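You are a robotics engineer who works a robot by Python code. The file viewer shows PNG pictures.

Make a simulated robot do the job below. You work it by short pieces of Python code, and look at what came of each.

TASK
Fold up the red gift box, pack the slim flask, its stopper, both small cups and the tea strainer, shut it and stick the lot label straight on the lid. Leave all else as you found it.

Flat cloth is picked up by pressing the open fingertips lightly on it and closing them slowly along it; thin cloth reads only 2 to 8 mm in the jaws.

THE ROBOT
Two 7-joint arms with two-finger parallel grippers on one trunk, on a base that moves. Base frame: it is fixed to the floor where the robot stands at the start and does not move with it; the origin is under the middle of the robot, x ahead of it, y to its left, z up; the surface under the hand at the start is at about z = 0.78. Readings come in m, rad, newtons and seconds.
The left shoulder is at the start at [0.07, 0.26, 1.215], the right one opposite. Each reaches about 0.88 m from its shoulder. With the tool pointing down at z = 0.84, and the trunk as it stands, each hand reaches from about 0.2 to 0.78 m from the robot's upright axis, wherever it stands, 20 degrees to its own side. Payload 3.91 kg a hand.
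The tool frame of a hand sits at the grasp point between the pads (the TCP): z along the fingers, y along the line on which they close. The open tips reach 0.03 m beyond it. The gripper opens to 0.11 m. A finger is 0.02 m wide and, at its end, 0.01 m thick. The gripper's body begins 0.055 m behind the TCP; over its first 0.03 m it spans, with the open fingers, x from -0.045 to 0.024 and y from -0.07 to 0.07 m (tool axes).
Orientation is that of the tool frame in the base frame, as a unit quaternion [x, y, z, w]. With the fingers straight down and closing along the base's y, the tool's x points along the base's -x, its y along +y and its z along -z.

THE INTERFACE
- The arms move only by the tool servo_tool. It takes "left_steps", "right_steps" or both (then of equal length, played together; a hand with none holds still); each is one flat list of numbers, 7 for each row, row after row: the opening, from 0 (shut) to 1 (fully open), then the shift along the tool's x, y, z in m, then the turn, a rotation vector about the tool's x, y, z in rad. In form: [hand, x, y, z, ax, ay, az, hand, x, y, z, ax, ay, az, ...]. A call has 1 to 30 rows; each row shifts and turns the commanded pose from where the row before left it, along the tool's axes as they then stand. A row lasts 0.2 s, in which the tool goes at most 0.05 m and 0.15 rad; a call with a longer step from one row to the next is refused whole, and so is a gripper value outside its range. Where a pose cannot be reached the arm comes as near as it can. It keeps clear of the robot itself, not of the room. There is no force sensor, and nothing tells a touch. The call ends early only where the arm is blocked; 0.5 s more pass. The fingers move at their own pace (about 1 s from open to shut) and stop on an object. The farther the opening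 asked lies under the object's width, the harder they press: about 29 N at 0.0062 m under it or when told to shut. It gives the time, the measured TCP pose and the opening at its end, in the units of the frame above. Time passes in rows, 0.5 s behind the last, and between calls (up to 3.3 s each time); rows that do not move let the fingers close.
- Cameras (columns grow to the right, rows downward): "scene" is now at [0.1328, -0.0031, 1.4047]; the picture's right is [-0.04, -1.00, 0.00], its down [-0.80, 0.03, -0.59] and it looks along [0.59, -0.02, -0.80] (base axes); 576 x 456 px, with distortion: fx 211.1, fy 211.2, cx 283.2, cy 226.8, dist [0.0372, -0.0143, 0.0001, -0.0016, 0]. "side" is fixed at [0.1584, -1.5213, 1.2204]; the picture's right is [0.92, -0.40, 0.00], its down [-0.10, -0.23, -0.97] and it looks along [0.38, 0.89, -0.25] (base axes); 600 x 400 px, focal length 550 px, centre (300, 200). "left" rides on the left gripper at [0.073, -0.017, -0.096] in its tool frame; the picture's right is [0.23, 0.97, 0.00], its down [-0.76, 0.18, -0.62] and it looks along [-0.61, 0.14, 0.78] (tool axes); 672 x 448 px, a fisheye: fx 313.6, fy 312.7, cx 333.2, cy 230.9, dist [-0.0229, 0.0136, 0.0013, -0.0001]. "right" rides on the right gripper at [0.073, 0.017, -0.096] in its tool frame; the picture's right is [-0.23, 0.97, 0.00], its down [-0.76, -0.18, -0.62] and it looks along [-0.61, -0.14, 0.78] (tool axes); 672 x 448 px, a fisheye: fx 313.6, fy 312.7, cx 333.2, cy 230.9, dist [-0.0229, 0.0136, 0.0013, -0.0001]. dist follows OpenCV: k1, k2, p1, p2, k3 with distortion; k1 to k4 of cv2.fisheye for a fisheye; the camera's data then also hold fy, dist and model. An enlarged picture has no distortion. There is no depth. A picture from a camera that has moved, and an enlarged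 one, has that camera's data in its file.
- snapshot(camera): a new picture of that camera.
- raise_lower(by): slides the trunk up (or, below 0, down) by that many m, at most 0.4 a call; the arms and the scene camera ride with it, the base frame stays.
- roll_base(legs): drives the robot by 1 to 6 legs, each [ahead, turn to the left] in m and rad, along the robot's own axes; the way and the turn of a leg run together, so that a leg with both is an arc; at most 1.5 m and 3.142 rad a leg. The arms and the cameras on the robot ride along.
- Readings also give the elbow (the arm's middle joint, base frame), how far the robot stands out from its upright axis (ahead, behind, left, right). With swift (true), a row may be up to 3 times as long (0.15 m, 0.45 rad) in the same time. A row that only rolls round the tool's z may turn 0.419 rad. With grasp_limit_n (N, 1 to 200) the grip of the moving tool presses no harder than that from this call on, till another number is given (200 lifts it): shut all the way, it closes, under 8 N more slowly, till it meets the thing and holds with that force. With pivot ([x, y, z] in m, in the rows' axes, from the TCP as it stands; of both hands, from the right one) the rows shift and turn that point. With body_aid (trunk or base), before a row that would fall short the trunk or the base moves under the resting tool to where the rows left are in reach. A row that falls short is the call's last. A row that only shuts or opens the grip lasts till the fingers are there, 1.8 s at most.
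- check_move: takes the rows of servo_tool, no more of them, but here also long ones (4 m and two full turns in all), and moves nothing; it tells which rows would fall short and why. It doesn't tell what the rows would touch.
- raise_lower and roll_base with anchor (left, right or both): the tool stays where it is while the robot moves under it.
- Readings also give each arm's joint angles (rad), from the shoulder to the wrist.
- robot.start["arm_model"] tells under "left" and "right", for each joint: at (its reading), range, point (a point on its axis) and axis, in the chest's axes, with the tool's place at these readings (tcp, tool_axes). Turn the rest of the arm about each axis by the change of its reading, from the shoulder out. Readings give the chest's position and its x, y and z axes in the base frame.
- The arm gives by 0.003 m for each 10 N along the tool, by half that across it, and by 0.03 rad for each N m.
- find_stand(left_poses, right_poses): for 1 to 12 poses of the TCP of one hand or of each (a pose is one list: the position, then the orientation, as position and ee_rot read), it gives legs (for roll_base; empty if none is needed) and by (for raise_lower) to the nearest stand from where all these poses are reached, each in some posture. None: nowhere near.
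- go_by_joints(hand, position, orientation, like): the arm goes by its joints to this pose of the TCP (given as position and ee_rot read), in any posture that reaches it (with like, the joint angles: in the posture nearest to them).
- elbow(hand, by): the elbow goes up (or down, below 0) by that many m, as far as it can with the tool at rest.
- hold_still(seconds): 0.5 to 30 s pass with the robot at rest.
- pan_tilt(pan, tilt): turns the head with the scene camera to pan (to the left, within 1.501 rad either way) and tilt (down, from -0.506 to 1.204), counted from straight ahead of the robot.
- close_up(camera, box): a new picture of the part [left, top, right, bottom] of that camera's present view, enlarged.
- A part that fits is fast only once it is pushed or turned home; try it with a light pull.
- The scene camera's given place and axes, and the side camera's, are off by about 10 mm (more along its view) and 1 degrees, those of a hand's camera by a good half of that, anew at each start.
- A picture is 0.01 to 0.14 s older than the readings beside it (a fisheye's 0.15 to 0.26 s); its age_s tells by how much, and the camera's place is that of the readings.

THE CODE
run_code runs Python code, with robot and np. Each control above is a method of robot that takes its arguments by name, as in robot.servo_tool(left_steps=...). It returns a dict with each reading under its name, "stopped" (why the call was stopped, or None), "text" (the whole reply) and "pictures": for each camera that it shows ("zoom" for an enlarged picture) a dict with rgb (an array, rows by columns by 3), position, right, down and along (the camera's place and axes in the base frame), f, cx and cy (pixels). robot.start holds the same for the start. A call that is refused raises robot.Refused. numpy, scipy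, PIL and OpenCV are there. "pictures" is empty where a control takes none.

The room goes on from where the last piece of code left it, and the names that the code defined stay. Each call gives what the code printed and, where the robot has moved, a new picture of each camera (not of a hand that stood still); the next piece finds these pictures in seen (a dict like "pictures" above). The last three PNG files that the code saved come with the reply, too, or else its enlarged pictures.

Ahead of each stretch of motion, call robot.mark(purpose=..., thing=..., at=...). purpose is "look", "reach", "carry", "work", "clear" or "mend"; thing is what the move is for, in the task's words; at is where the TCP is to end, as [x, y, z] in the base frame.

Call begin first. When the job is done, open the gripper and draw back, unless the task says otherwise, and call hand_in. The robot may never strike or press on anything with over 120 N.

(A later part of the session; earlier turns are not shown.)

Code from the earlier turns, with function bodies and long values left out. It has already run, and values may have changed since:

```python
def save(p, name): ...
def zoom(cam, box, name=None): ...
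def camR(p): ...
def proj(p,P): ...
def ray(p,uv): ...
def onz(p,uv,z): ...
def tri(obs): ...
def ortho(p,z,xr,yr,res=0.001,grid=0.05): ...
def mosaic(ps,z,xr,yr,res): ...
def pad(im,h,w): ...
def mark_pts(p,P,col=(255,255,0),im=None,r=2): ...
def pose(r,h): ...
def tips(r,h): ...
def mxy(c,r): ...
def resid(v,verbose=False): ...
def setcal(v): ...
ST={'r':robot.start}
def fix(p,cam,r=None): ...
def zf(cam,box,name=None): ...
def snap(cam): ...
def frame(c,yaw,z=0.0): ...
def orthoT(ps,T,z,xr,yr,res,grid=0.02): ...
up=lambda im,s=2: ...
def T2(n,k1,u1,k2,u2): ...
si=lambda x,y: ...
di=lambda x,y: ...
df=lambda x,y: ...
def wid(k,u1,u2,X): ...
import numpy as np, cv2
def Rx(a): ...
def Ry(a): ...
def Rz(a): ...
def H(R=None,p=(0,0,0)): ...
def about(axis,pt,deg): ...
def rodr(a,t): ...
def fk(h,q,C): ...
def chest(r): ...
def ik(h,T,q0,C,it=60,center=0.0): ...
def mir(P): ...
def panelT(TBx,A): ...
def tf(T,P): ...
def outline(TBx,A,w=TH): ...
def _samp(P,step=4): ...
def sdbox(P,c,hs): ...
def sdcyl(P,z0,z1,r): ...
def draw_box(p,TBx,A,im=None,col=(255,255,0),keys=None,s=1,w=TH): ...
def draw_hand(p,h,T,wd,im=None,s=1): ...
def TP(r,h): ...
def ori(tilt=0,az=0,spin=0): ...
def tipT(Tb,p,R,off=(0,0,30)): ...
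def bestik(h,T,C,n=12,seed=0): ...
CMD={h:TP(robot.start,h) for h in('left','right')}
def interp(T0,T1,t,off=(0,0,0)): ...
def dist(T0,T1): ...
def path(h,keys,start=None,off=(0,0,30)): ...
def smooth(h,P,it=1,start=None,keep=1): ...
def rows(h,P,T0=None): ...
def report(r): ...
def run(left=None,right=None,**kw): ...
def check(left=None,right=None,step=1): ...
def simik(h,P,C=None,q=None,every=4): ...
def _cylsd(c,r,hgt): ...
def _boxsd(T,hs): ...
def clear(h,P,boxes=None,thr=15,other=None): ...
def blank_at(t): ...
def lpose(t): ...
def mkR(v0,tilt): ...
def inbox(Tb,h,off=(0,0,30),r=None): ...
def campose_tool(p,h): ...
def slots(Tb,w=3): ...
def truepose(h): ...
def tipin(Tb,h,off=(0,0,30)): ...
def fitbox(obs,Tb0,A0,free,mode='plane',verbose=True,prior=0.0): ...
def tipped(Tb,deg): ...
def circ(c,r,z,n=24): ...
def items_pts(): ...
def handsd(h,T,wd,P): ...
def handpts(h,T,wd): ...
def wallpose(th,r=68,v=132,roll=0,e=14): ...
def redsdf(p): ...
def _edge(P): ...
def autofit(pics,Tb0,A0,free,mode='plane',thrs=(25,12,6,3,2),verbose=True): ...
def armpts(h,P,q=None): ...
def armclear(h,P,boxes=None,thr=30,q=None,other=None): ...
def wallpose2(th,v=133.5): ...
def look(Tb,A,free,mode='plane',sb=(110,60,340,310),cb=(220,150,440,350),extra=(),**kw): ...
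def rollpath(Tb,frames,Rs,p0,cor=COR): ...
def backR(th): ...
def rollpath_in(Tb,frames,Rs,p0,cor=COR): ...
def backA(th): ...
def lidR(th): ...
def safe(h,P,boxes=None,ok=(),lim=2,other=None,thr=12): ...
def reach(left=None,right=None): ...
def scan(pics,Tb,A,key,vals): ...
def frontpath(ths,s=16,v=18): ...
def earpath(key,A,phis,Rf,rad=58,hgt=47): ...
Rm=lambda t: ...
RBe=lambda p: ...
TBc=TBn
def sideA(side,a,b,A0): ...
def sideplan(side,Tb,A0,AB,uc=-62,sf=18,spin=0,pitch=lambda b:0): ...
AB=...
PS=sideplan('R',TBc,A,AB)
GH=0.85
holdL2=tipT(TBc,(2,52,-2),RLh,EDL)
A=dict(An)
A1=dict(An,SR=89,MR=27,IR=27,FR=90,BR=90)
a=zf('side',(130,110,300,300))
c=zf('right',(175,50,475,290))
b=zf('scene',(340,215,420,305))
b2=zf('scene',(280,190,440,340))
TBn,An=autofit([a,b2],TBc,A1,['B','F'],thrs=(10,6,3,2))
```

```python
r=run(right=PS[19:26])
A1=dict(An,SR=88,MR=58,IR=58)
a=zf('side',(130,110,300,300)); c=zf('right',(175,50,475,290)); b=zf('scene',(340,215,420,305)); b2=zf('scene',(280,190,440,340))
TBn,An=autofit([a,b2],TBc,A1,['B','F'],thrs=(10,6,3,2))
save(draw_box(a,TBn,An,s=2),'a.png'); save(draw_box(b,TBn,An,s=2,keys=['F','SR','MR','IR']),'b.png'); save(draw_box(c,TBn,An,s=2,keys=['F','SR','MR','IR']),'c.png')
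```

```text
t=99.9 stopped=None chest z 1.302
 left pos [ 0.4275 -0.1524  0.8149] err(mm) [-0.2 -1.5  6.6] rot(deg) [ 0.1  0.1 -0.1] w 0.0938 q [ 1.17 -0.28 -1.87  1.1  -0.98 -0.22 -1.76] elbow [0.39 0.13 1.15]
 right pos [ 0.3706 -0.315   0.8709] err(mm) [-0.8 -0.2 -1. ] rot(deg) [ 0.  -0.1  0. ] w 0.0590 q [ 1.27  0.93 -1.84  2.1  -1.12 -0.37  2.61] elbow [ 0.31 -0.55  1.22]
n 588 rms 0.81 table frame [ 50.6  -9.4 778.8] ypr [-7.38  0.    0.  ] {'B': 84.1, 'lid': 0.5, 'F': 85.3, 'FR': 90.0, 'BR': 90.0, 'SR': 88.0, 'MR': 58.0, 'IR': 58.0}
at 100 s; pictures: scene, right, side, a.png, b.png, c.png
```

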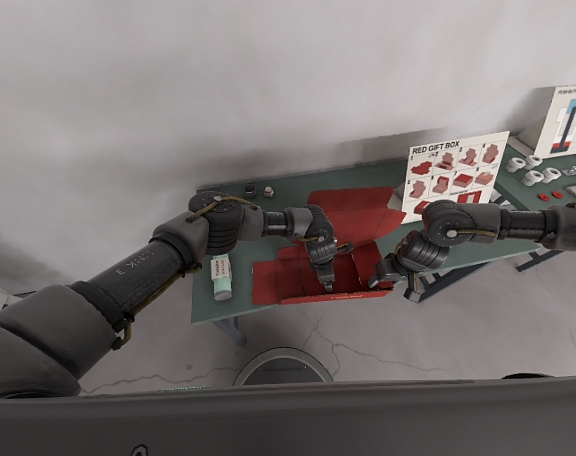

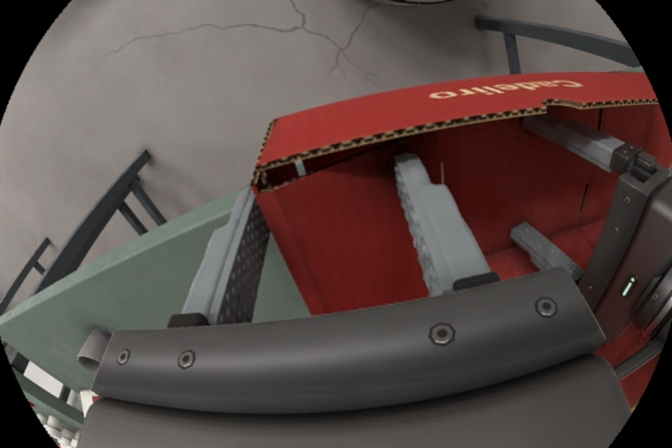

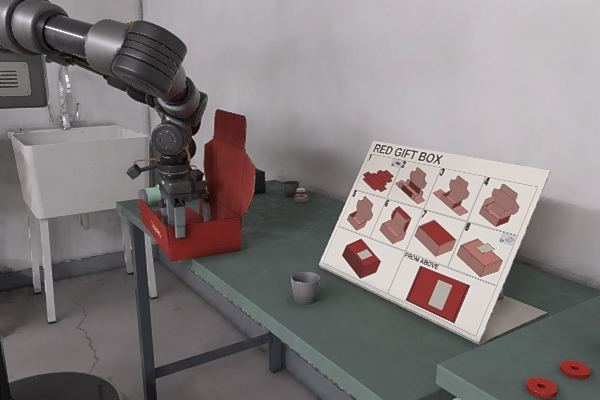

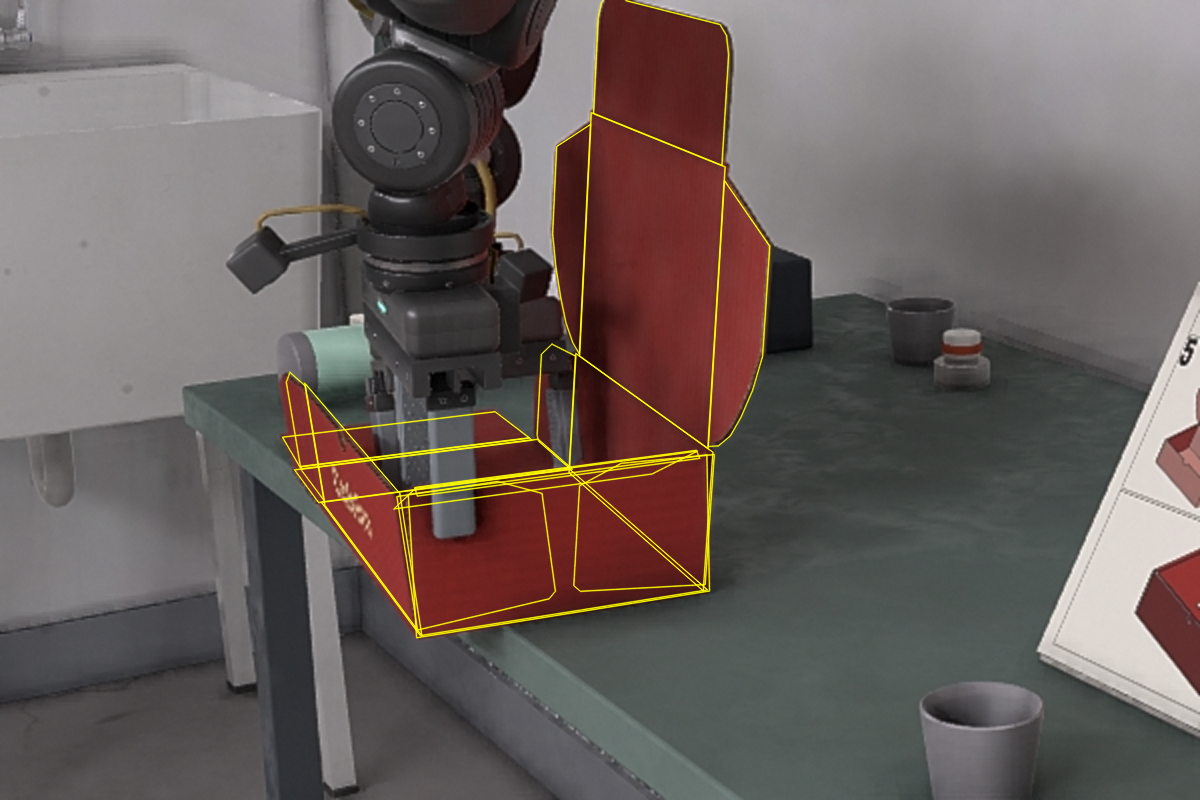

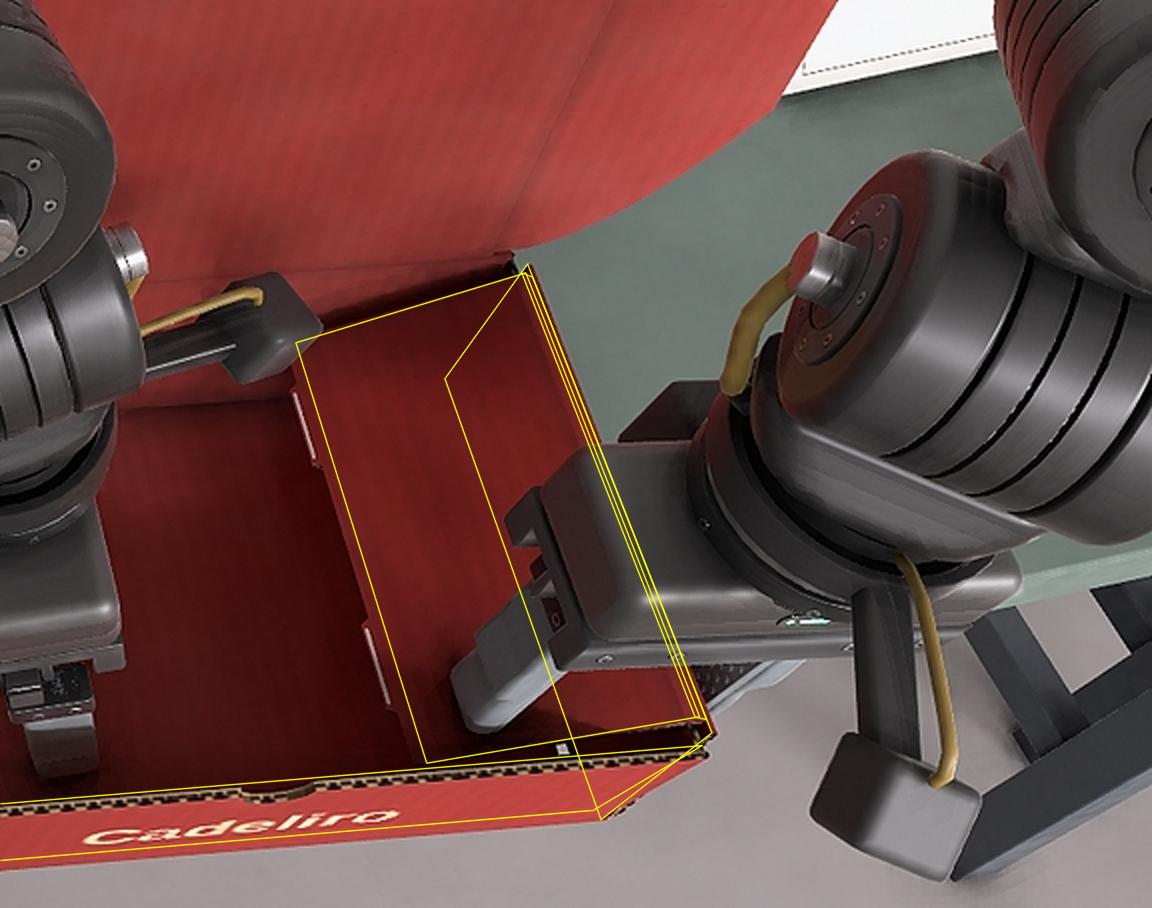

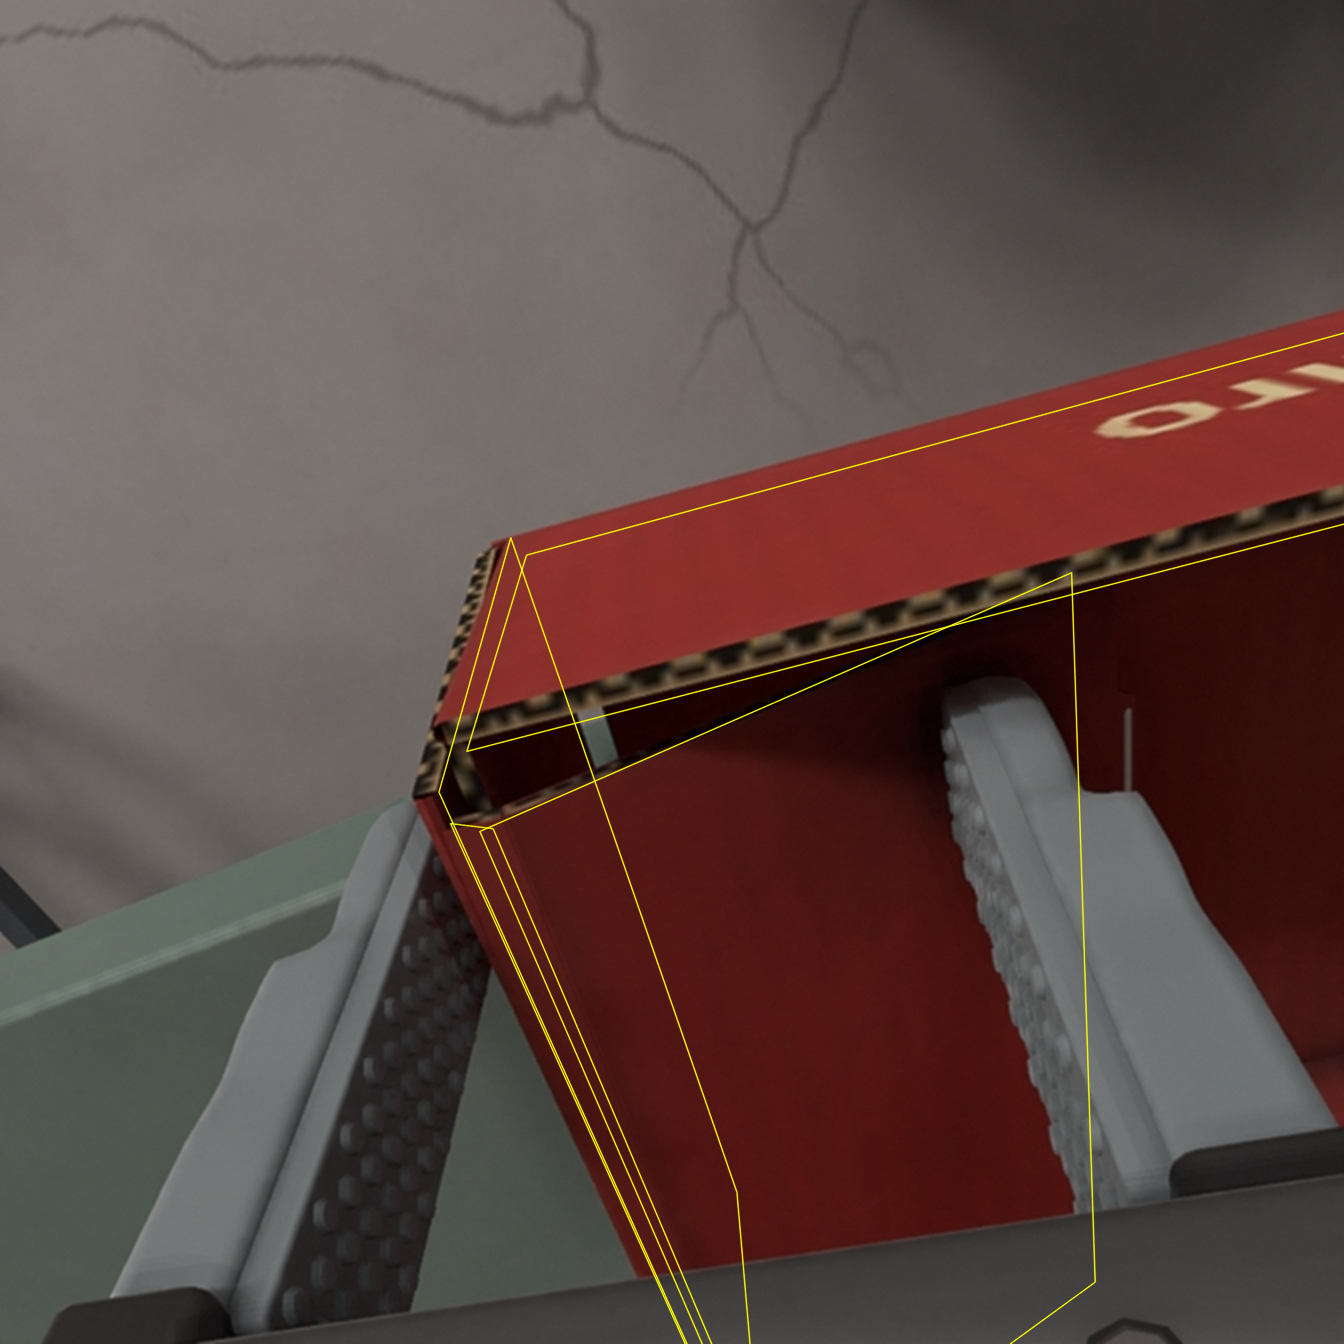

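```python
r=run(right=PS[26:34])
A1=dict(An,SR=89,MR=86,IR=86)
a=zf('side',(130,110,300,300)); c=zf('right',(215,50,475,290)); b=zf('scene',(335,215,415,305)); b2=zf('scene',(280,190,440,340))
TBn,An=autofit([a,b2],TBc,A1,['B','F'],thrs=(10,6,3,2))
save(draw_box(b,TBn,An,s=2,keys=['F','SR','MR','IR']),'b.png'); save(draw_box(c,TBn,An,s=2,keys=['F','SR','MR','IR']),'c.png')
```

```text
t=102.4 stopped=None chest z 1.303
 left pos [ 0.4275 -0.1523  0.8149] err(mm) [-0.2 -1.4  6.6] rot(deg) [-0.1 -0.1 -0. ] w 0.0938 q [ 1.17 -0.28 -1.87  1.1  -0.98 -0.22 -1.77] elbow [0.39 0.13 1.15]
 right pos [ 0.3719 -0.3303  0.8441] err(mm) [-0.3  0.9  4.8] rot(deg) [ 1.3 -0.3  0. ] w 0.0214 q [ 1.22  0.91 -1.86  2.02 -1.11 -0.42  2.56] elbow [ 0.31 -0.54  1.21]
n 594 rms 0.78 table frame [ 50.5  -9.4 778.8] ypr [-7.4  0.   0. ] {'B': 85.1, 'lid': 0.5, 'F': 86.3, 'FR': 90.0, 'BR': 90.0, 'SR': 89.0, 'MR': 86.0, 'IR': 86.0}
at 103 s; pictures: scene, right, side, b.png, c.png
```

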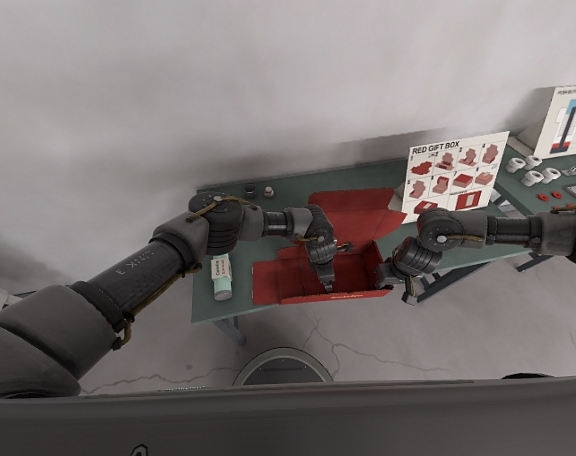

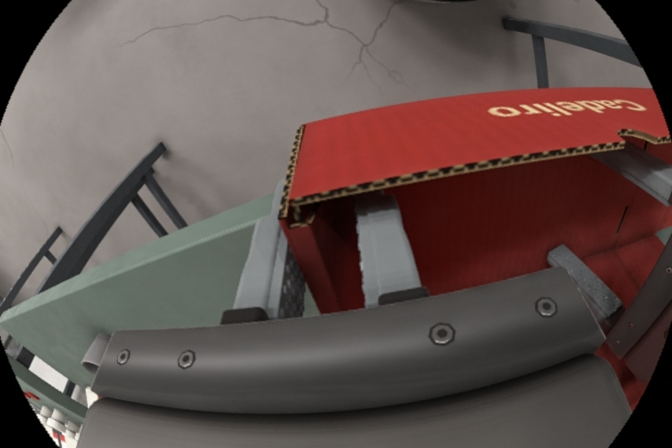

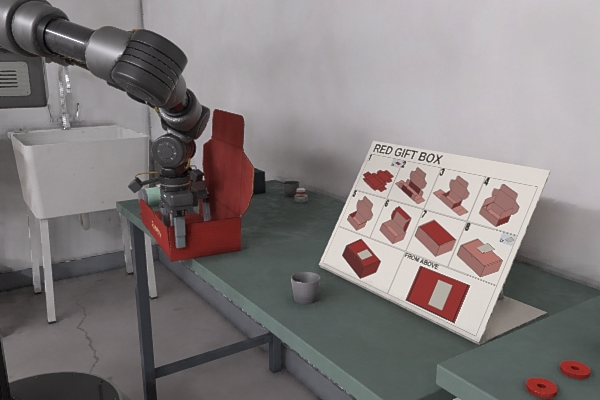

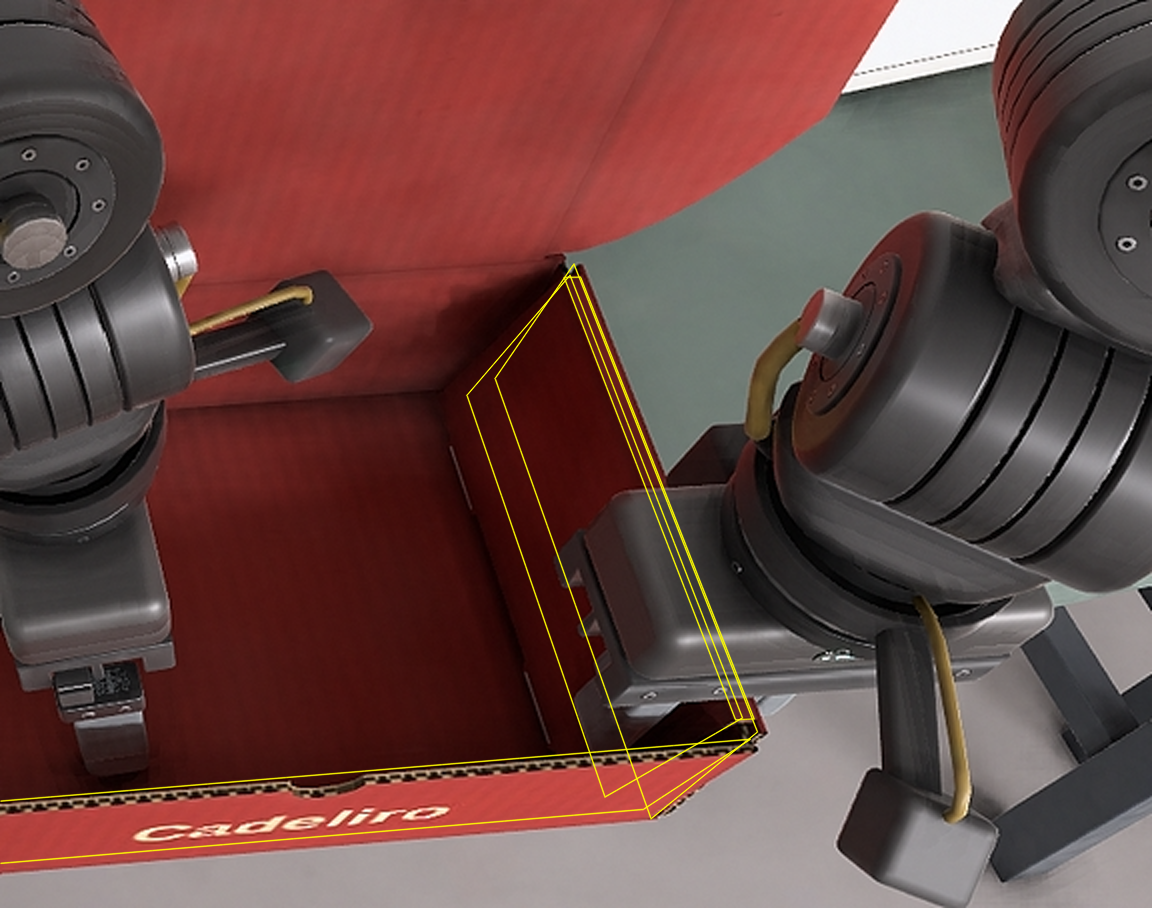

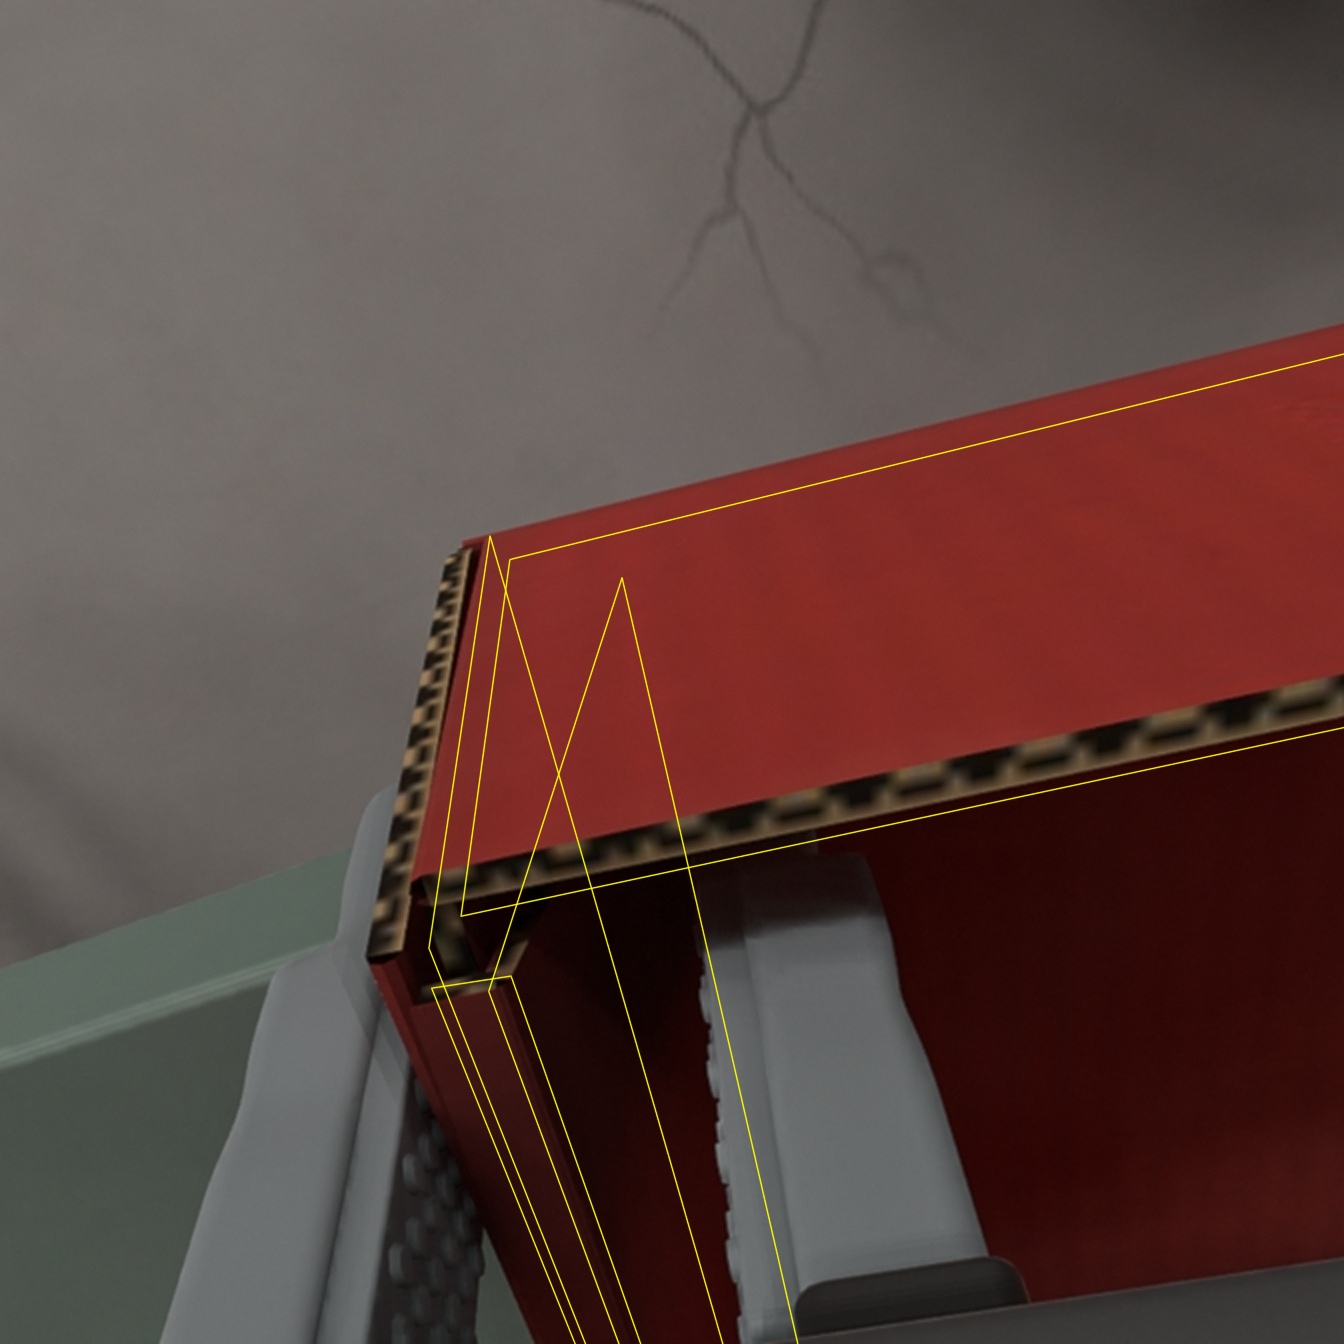

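```python
def onbox(p,uv,w,Tb,s=2): return tf(np.linalg.inv(Tb),onz(p,(np.array(uv,float)+0.5)/s-0.5,0.7788+w/1e3))*1e3
print(onbox(b,[(452,447),(470,510),(526,673),(549,745)],4,TBc))
print(tipin(TBc,'right'),inbox(TBc,'right'),tf(np.linalg.inv(TBc)@CMD['right'],[0,0,.03])*1e3)
d=zf('left',(300,0,560,60)); save(up(d['rgb']),'a.png')
e=zf('scene',(355,245,391,295)); save(np.clip(up(e['rgb']).astype(float)*2.2,0,255).astype(np.uint8),'b.png')
```

```text
[[  54.7562 -105.5468    4.    ]
 [  29.5495 -104.4676    4.    ]
 [ -31.7541 -105.0838    4.    ]
 [ -57.0177 -104.7554    4.    ]]
[ -62.4274 -125.3673   36.5814] [ -62.0445 -126.3431   35.3078] [ -62.     -127.8985   30.4571]
at 103 s; pictures: a.png, b.png
```

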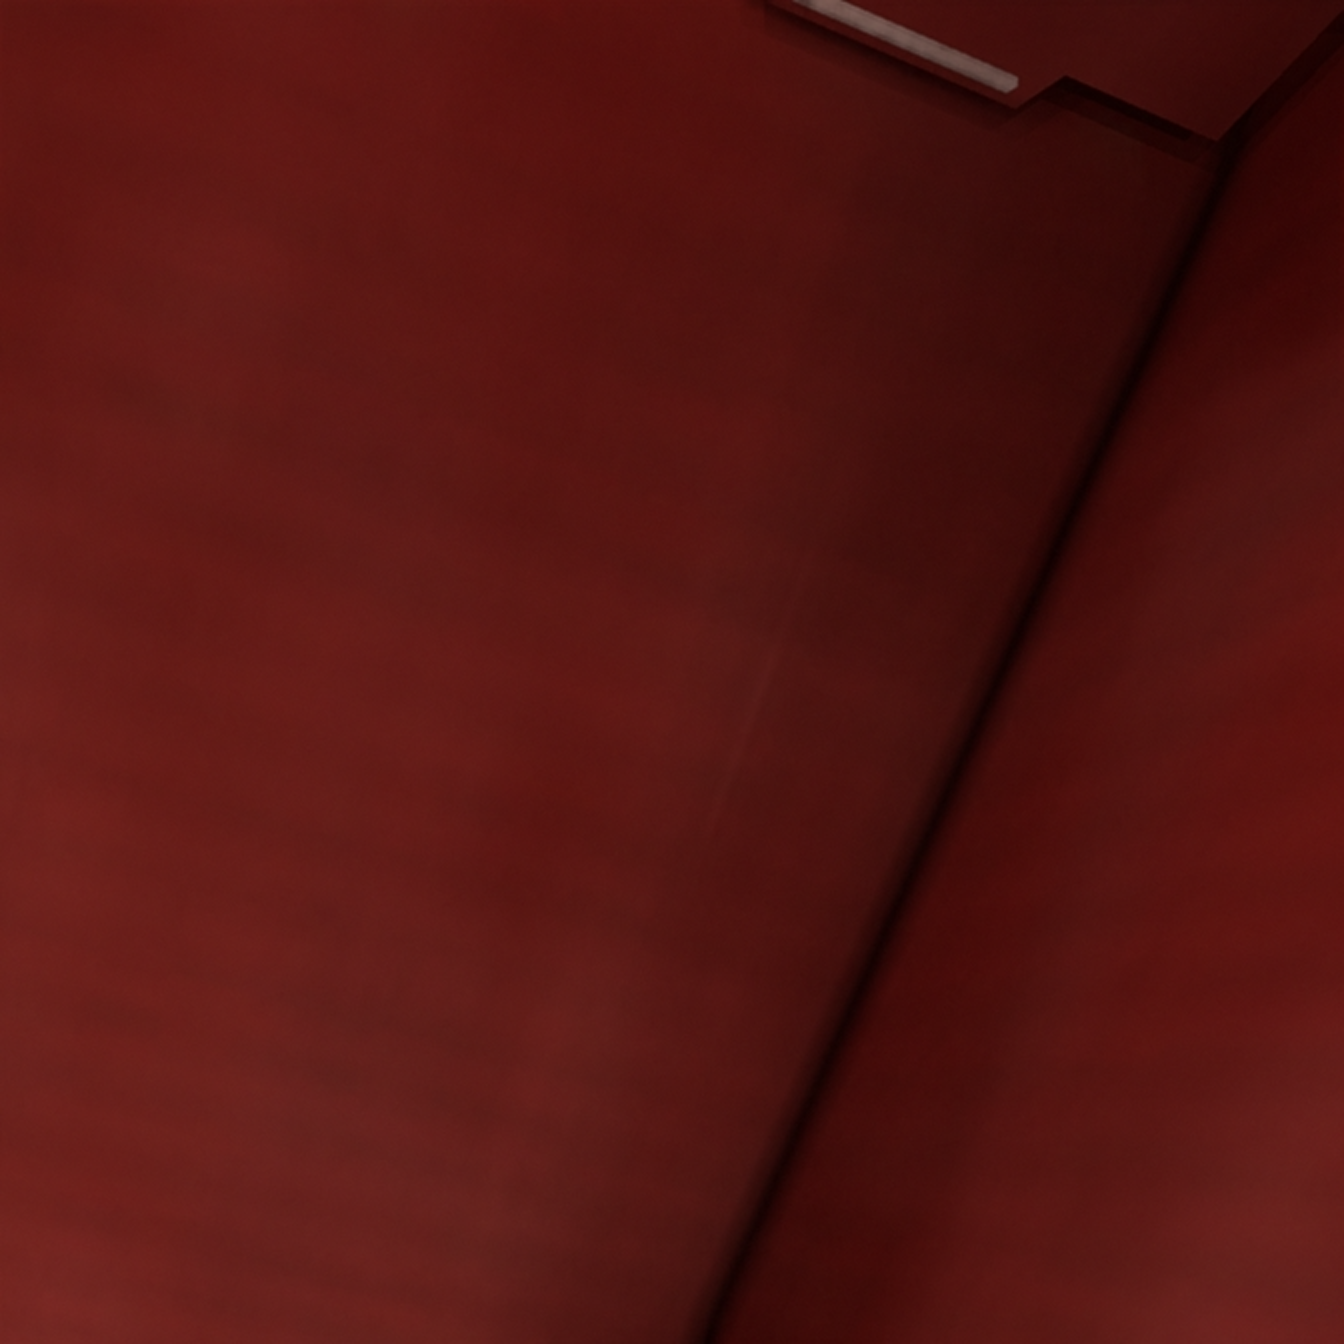

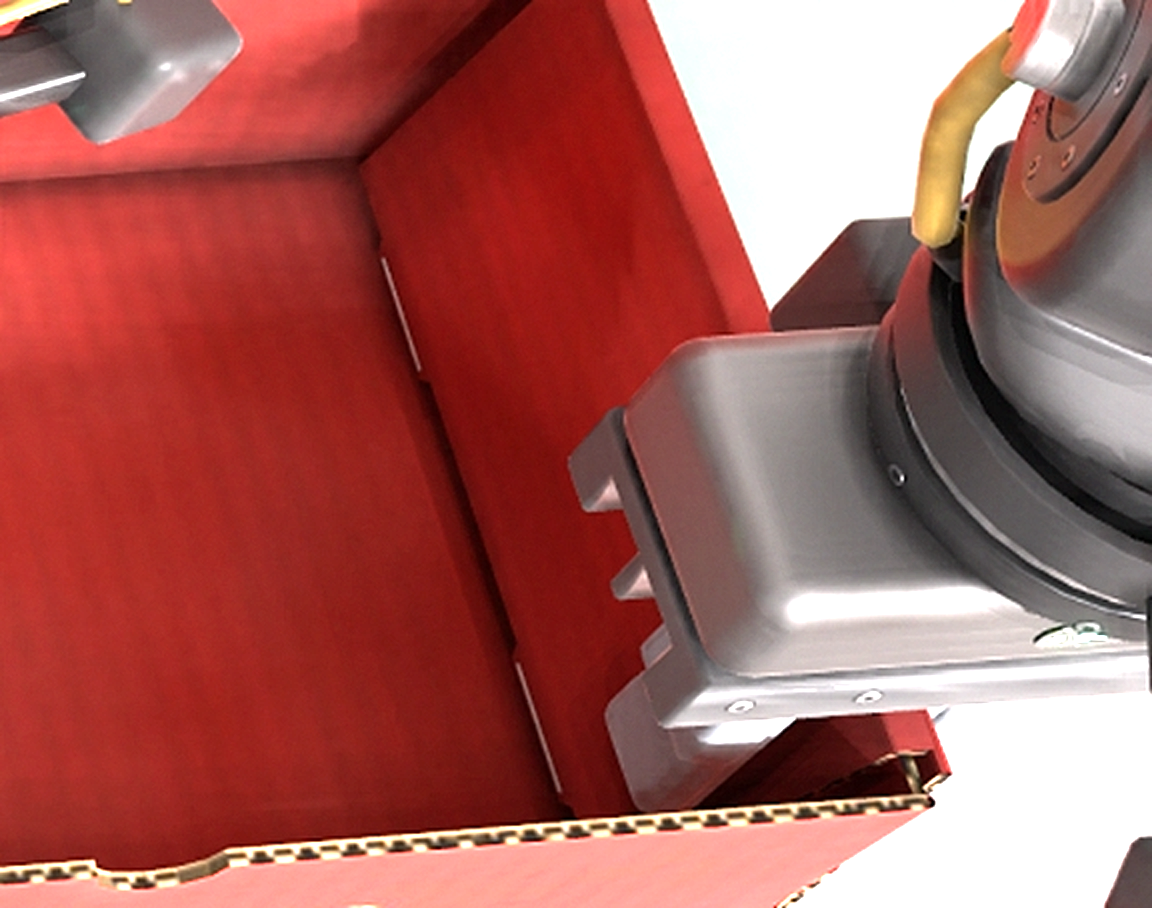

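```python
RV=ori(0,0,0)
def pinch(side,Tb,s_out,g,w,u=-62,R=RV):
    "vertical hand across a side wall: outer pad at s_out, opening g (mm), tips at height w"
    sv=1 if side=='L' else -1
    return (tipT(Tb,(u,sv*(s_out-g/2),w),R),max(g,0)/110)
P=[pinch('R',TBc,137,27,33),pinch('R',TBc,137,31,26),pinch('R',TBc,137,34,17),pinch('R',TBc,137,34,10),pinch('R',TBc,136.5,34,9)]
clear('right',P,(TBc,dict(An,SR=89,MR=80,IR=80)),other=[(holdL2,GH)]); reach(right=P)
r=run(right=P)
P=[pinch('R',TBc,135.5,29,9),pinch('R',TBc,135,24,9),pinch('R',TBc,134,20,9)]
r=run(right=P); print(inbox(TBc,'right'))
e=zf('scene',(355,245,391,295)); save(np.clip(up(e['rgb']).astype(float)*2.2,0,255).astype(np.uint8),'b.png')
```

```text
right gaps: {'f+/F': (8.3, 4), 'f-/F': (10.2, 4), 'f-/FR': (4.0, 4), 'f-/SR': (-0.4, 4), 'f-/MR': (-0.4, 4), 'f+/IR': (-3.0, 3), 'f-/IR': (5.5, 4), 'f+/floor': (5.5, 4), 'f-/floor': (6.3, 4), 'body/F': (10.2, 4), 'body/FR': (12.0, 4), 'body/SR': (10.0, 4), 'body/MR': (8.9, 4), 'body/IR': (8.9, 4)}
5 rows: every row is in reach
t=104.1 stopped=None chest z 1.301
 left pos [ 0.4275 -0.1524  0.8149] err(mm) [-0.2 -1.5  6.6] rot(deg) [ 0.1  0.1 -0.1] w 0.0938 q [ 1.17 -0.28 -1.87  1.1  -0.98 -0.22 -1.76] elbow [0.39 0.13 1.15]
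 right pos [ 0.3712 -0.3238  0.8178] err(mm) [-0.6 -1.  -0. ] rot(deg) [-0.1 -0.2  0.1] w 0.0344 q [ 1.17  0.86 -1.87  1.96 -1.08 -0.47  2.55] elbow [ 0.31 -0.53  1.19]
t=105.9 stopped=None chest z 1.301
 left pos [ 0.4275 -0.1523  0.8149] err(mm) [-0.2 -1.4  6.6] rot(deg) [ 0.1  0.1 -0.1] w 0.0938 q [ 1.17 -0.28 -1.87  1.1  -0.98 -0.22 -1.76] elbow [0.39 0.13 1.15]
 right pos [ 0.3715 -0.3287  0.8187] err(mm) [-0.5 -1.4  0.9] rot(deg) [ 0.6 -0.1  0. ] w 0.0223 q [ 1.16  0.88 -1.87  1.96 -1.07 -0.46  2.52] elbow [ 0.31 -0.53  1.19]
[ -62.4963 -125.0827    9.9016]
at 106 s; pictures: scene, right, side, b.png
```

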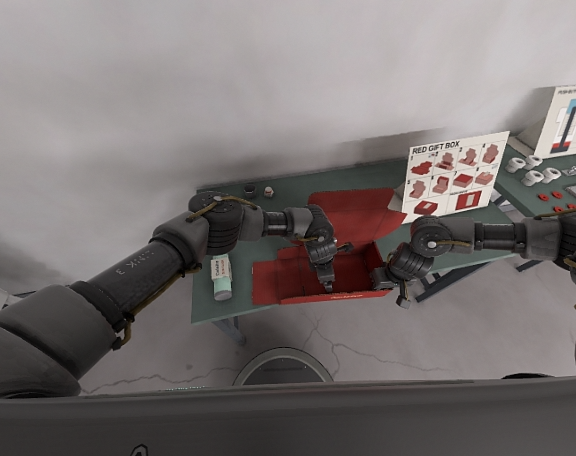

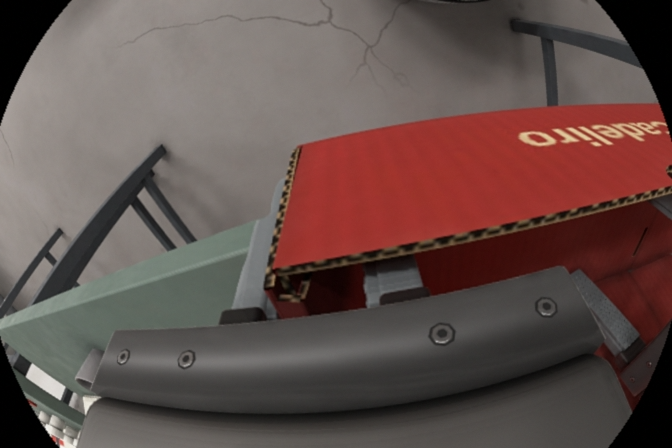

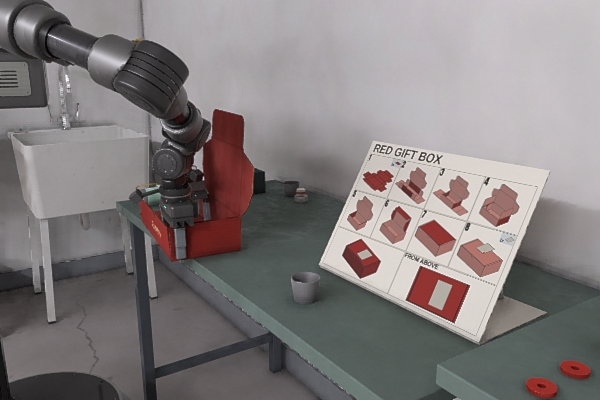

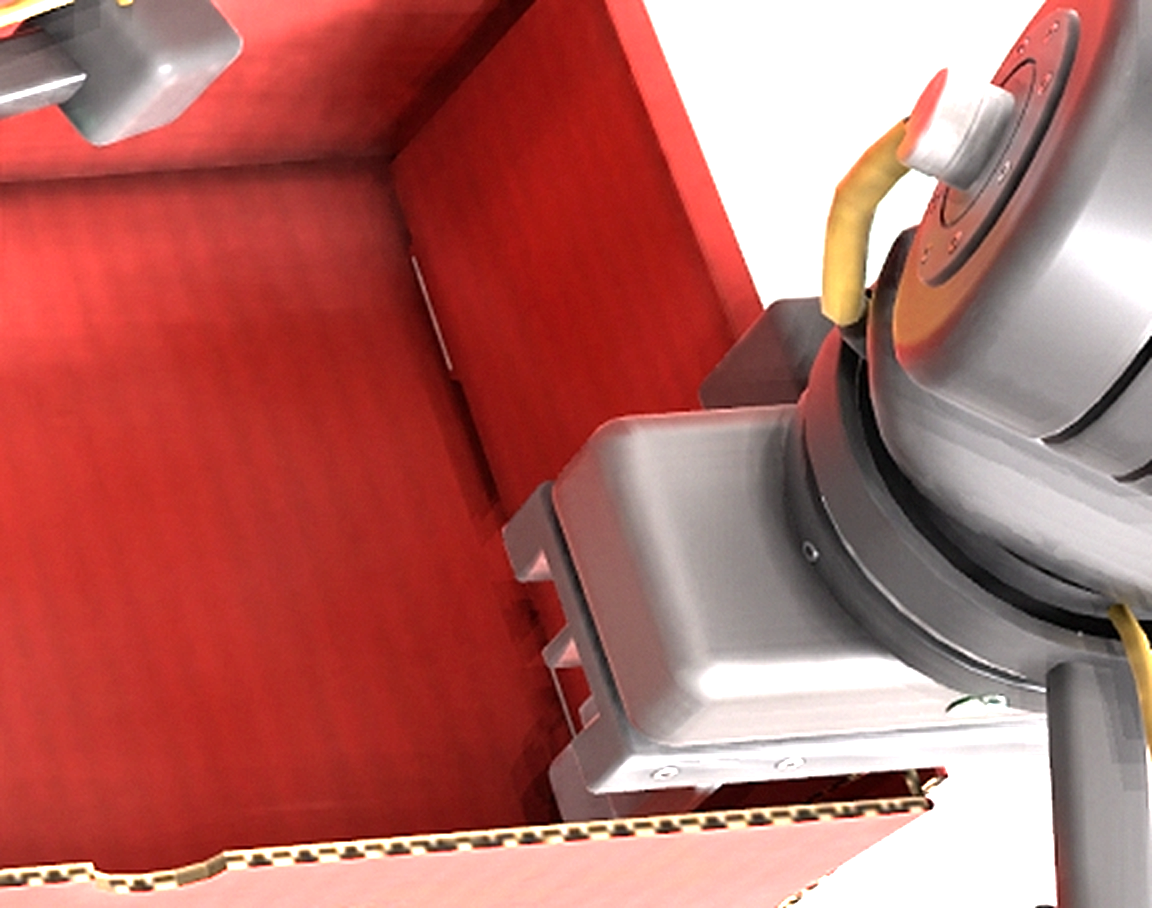

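```python
import inspect
report(ST['r'])
a=zf('side',(110,60,340,310)); b=zf('scene',(220,150,440,350)); c=snap('right')
save(draw_box(a,TBc,An,s=2),'a.png'); save(up(b['rgb'],2),'b.png'); save(up(c['rgb'],2),'c.png')
print(tipin(TBc,'right'),tipin(TBc,'left'))
```

```text
t=105.9 stopped=None chest z 1.301
 left pos [ 0.4275 -0.1523  0.8149] err(mm) [-0.2 -1.4  6.6] rot(deg) [ 0.1  0.1 -0.1] w 0.0938 q [ 1.17 -0.28 -1.87  1.1  -0.98 -0.22 -1.76] elbow [0.39 0.13 1.15]
 right pos [ 0.3715 -0.3287  0.8187] err(mm) [-0.5 -1.4  0.9] rot(deg) [ 0.6 -0.1  0. ] w 0.0223 q [ 1.16  0.88 -1.87  1.96 -1.07 -0.46  2.52] elbow [ 0.31 -0.53  1.19]
[ -62.5946 -124.2628   10.0032] [ 0.3645 41.5183  7.6205]
at 106 s; pictures: a.png, b.png, c.png
```

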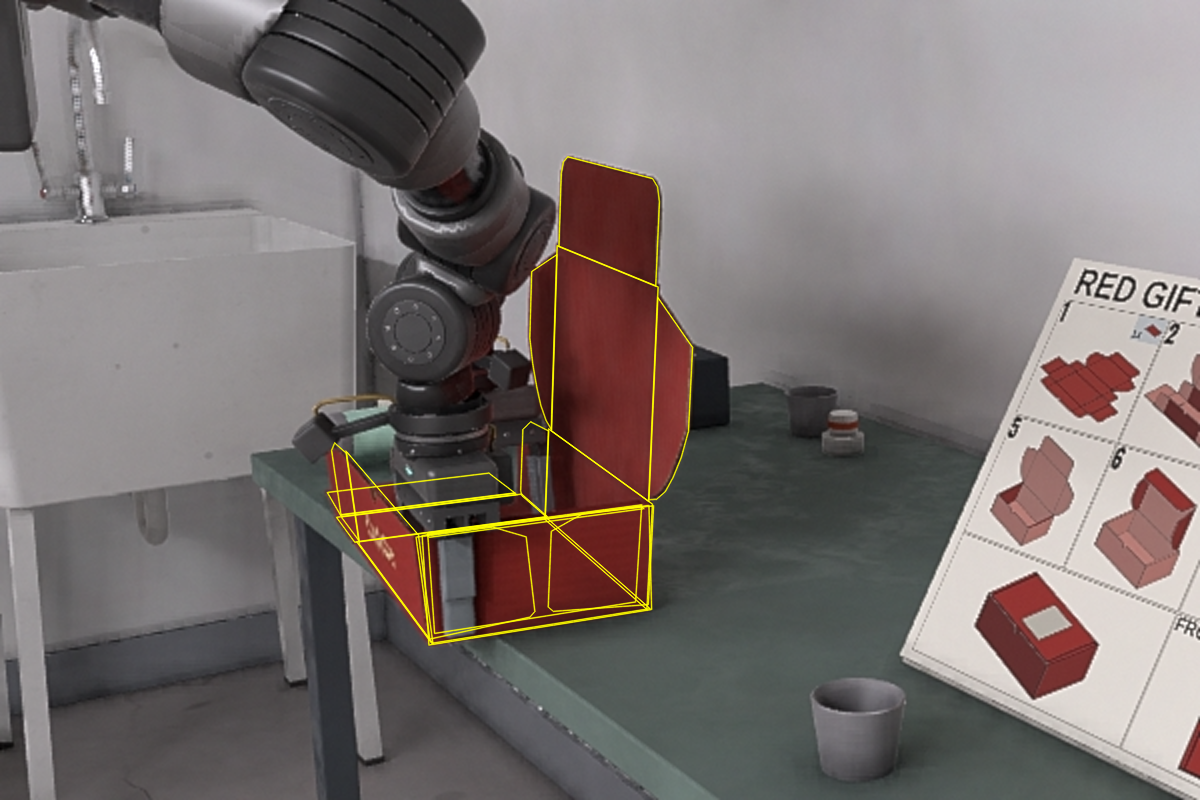

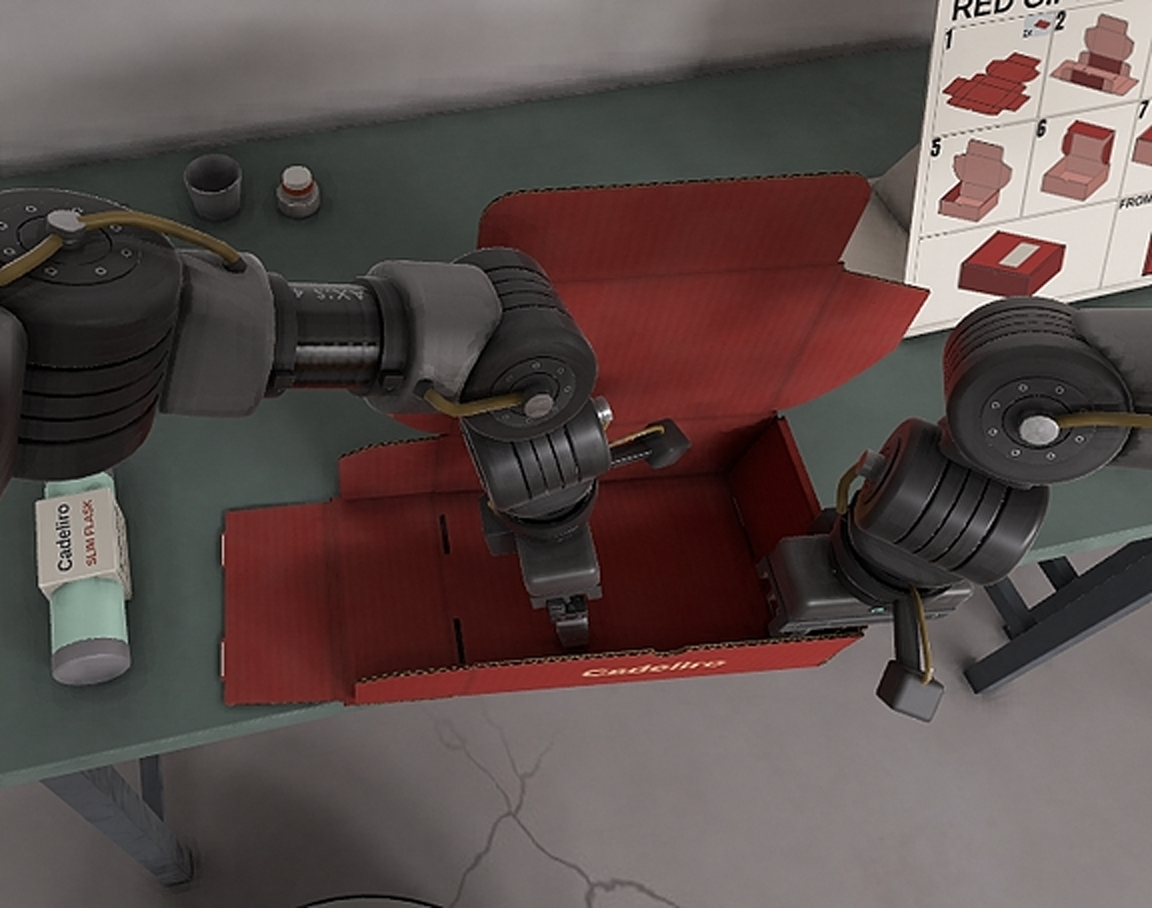

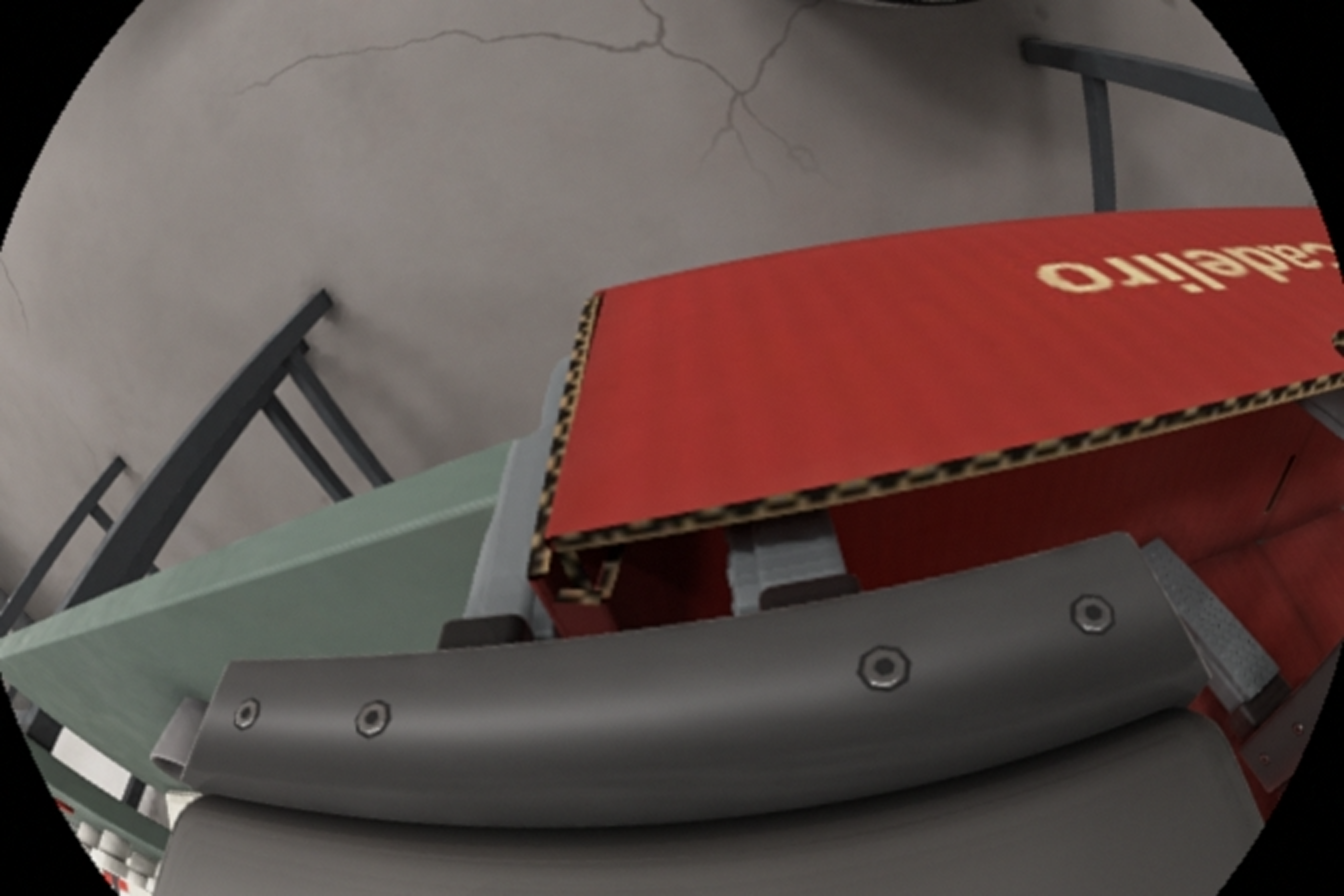

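```python
robot.mark(purpose='work',thing='red gift box: right inner wall tabs',at=list(map(float,pinch('R',TBc,134,7,9)[0][:3,3])))
P=[pinch('R',TBc,134,g,9) for g in (16,12,9,6)]
P+= [P[-1]]*3
r=run(right=P)
print(tipin(TBc,'right'))
z=zf('scene',(355,245,391,295)); save(np.clip(up(z['rgb'],2).astype(float)*2.2,0,255).astype(np.uint8),'z.png')
```

```text
t=107.3 stopped=None chest z 1.301
 left pos [ 0.4275 -0.1523  0.8149] err(mm) [-0.2 -1.4  6.6] rot(deg) [ 0.  0. -0.] w 0.0938 q [ 1.17 -0.28 -1.87  1.1  -0.98 -0.22 -1.76] elbow [0.39 0.13 1.15]
 right pos [ 0.3718 -0.335   0.818 ] err(mm) [-0.5 -0.7  0.2] rot(deg) [0.  0.  0.3] w 0.0092 q [ 1.16  0.89 -1.87  1.96 -1.07 -0.46  2.51] elbow [ 0.3  -0.54  1.19]
[ -64.057  -131.2055   10.3906]
at 107 s; pictures: scene, right, side, z.png
```

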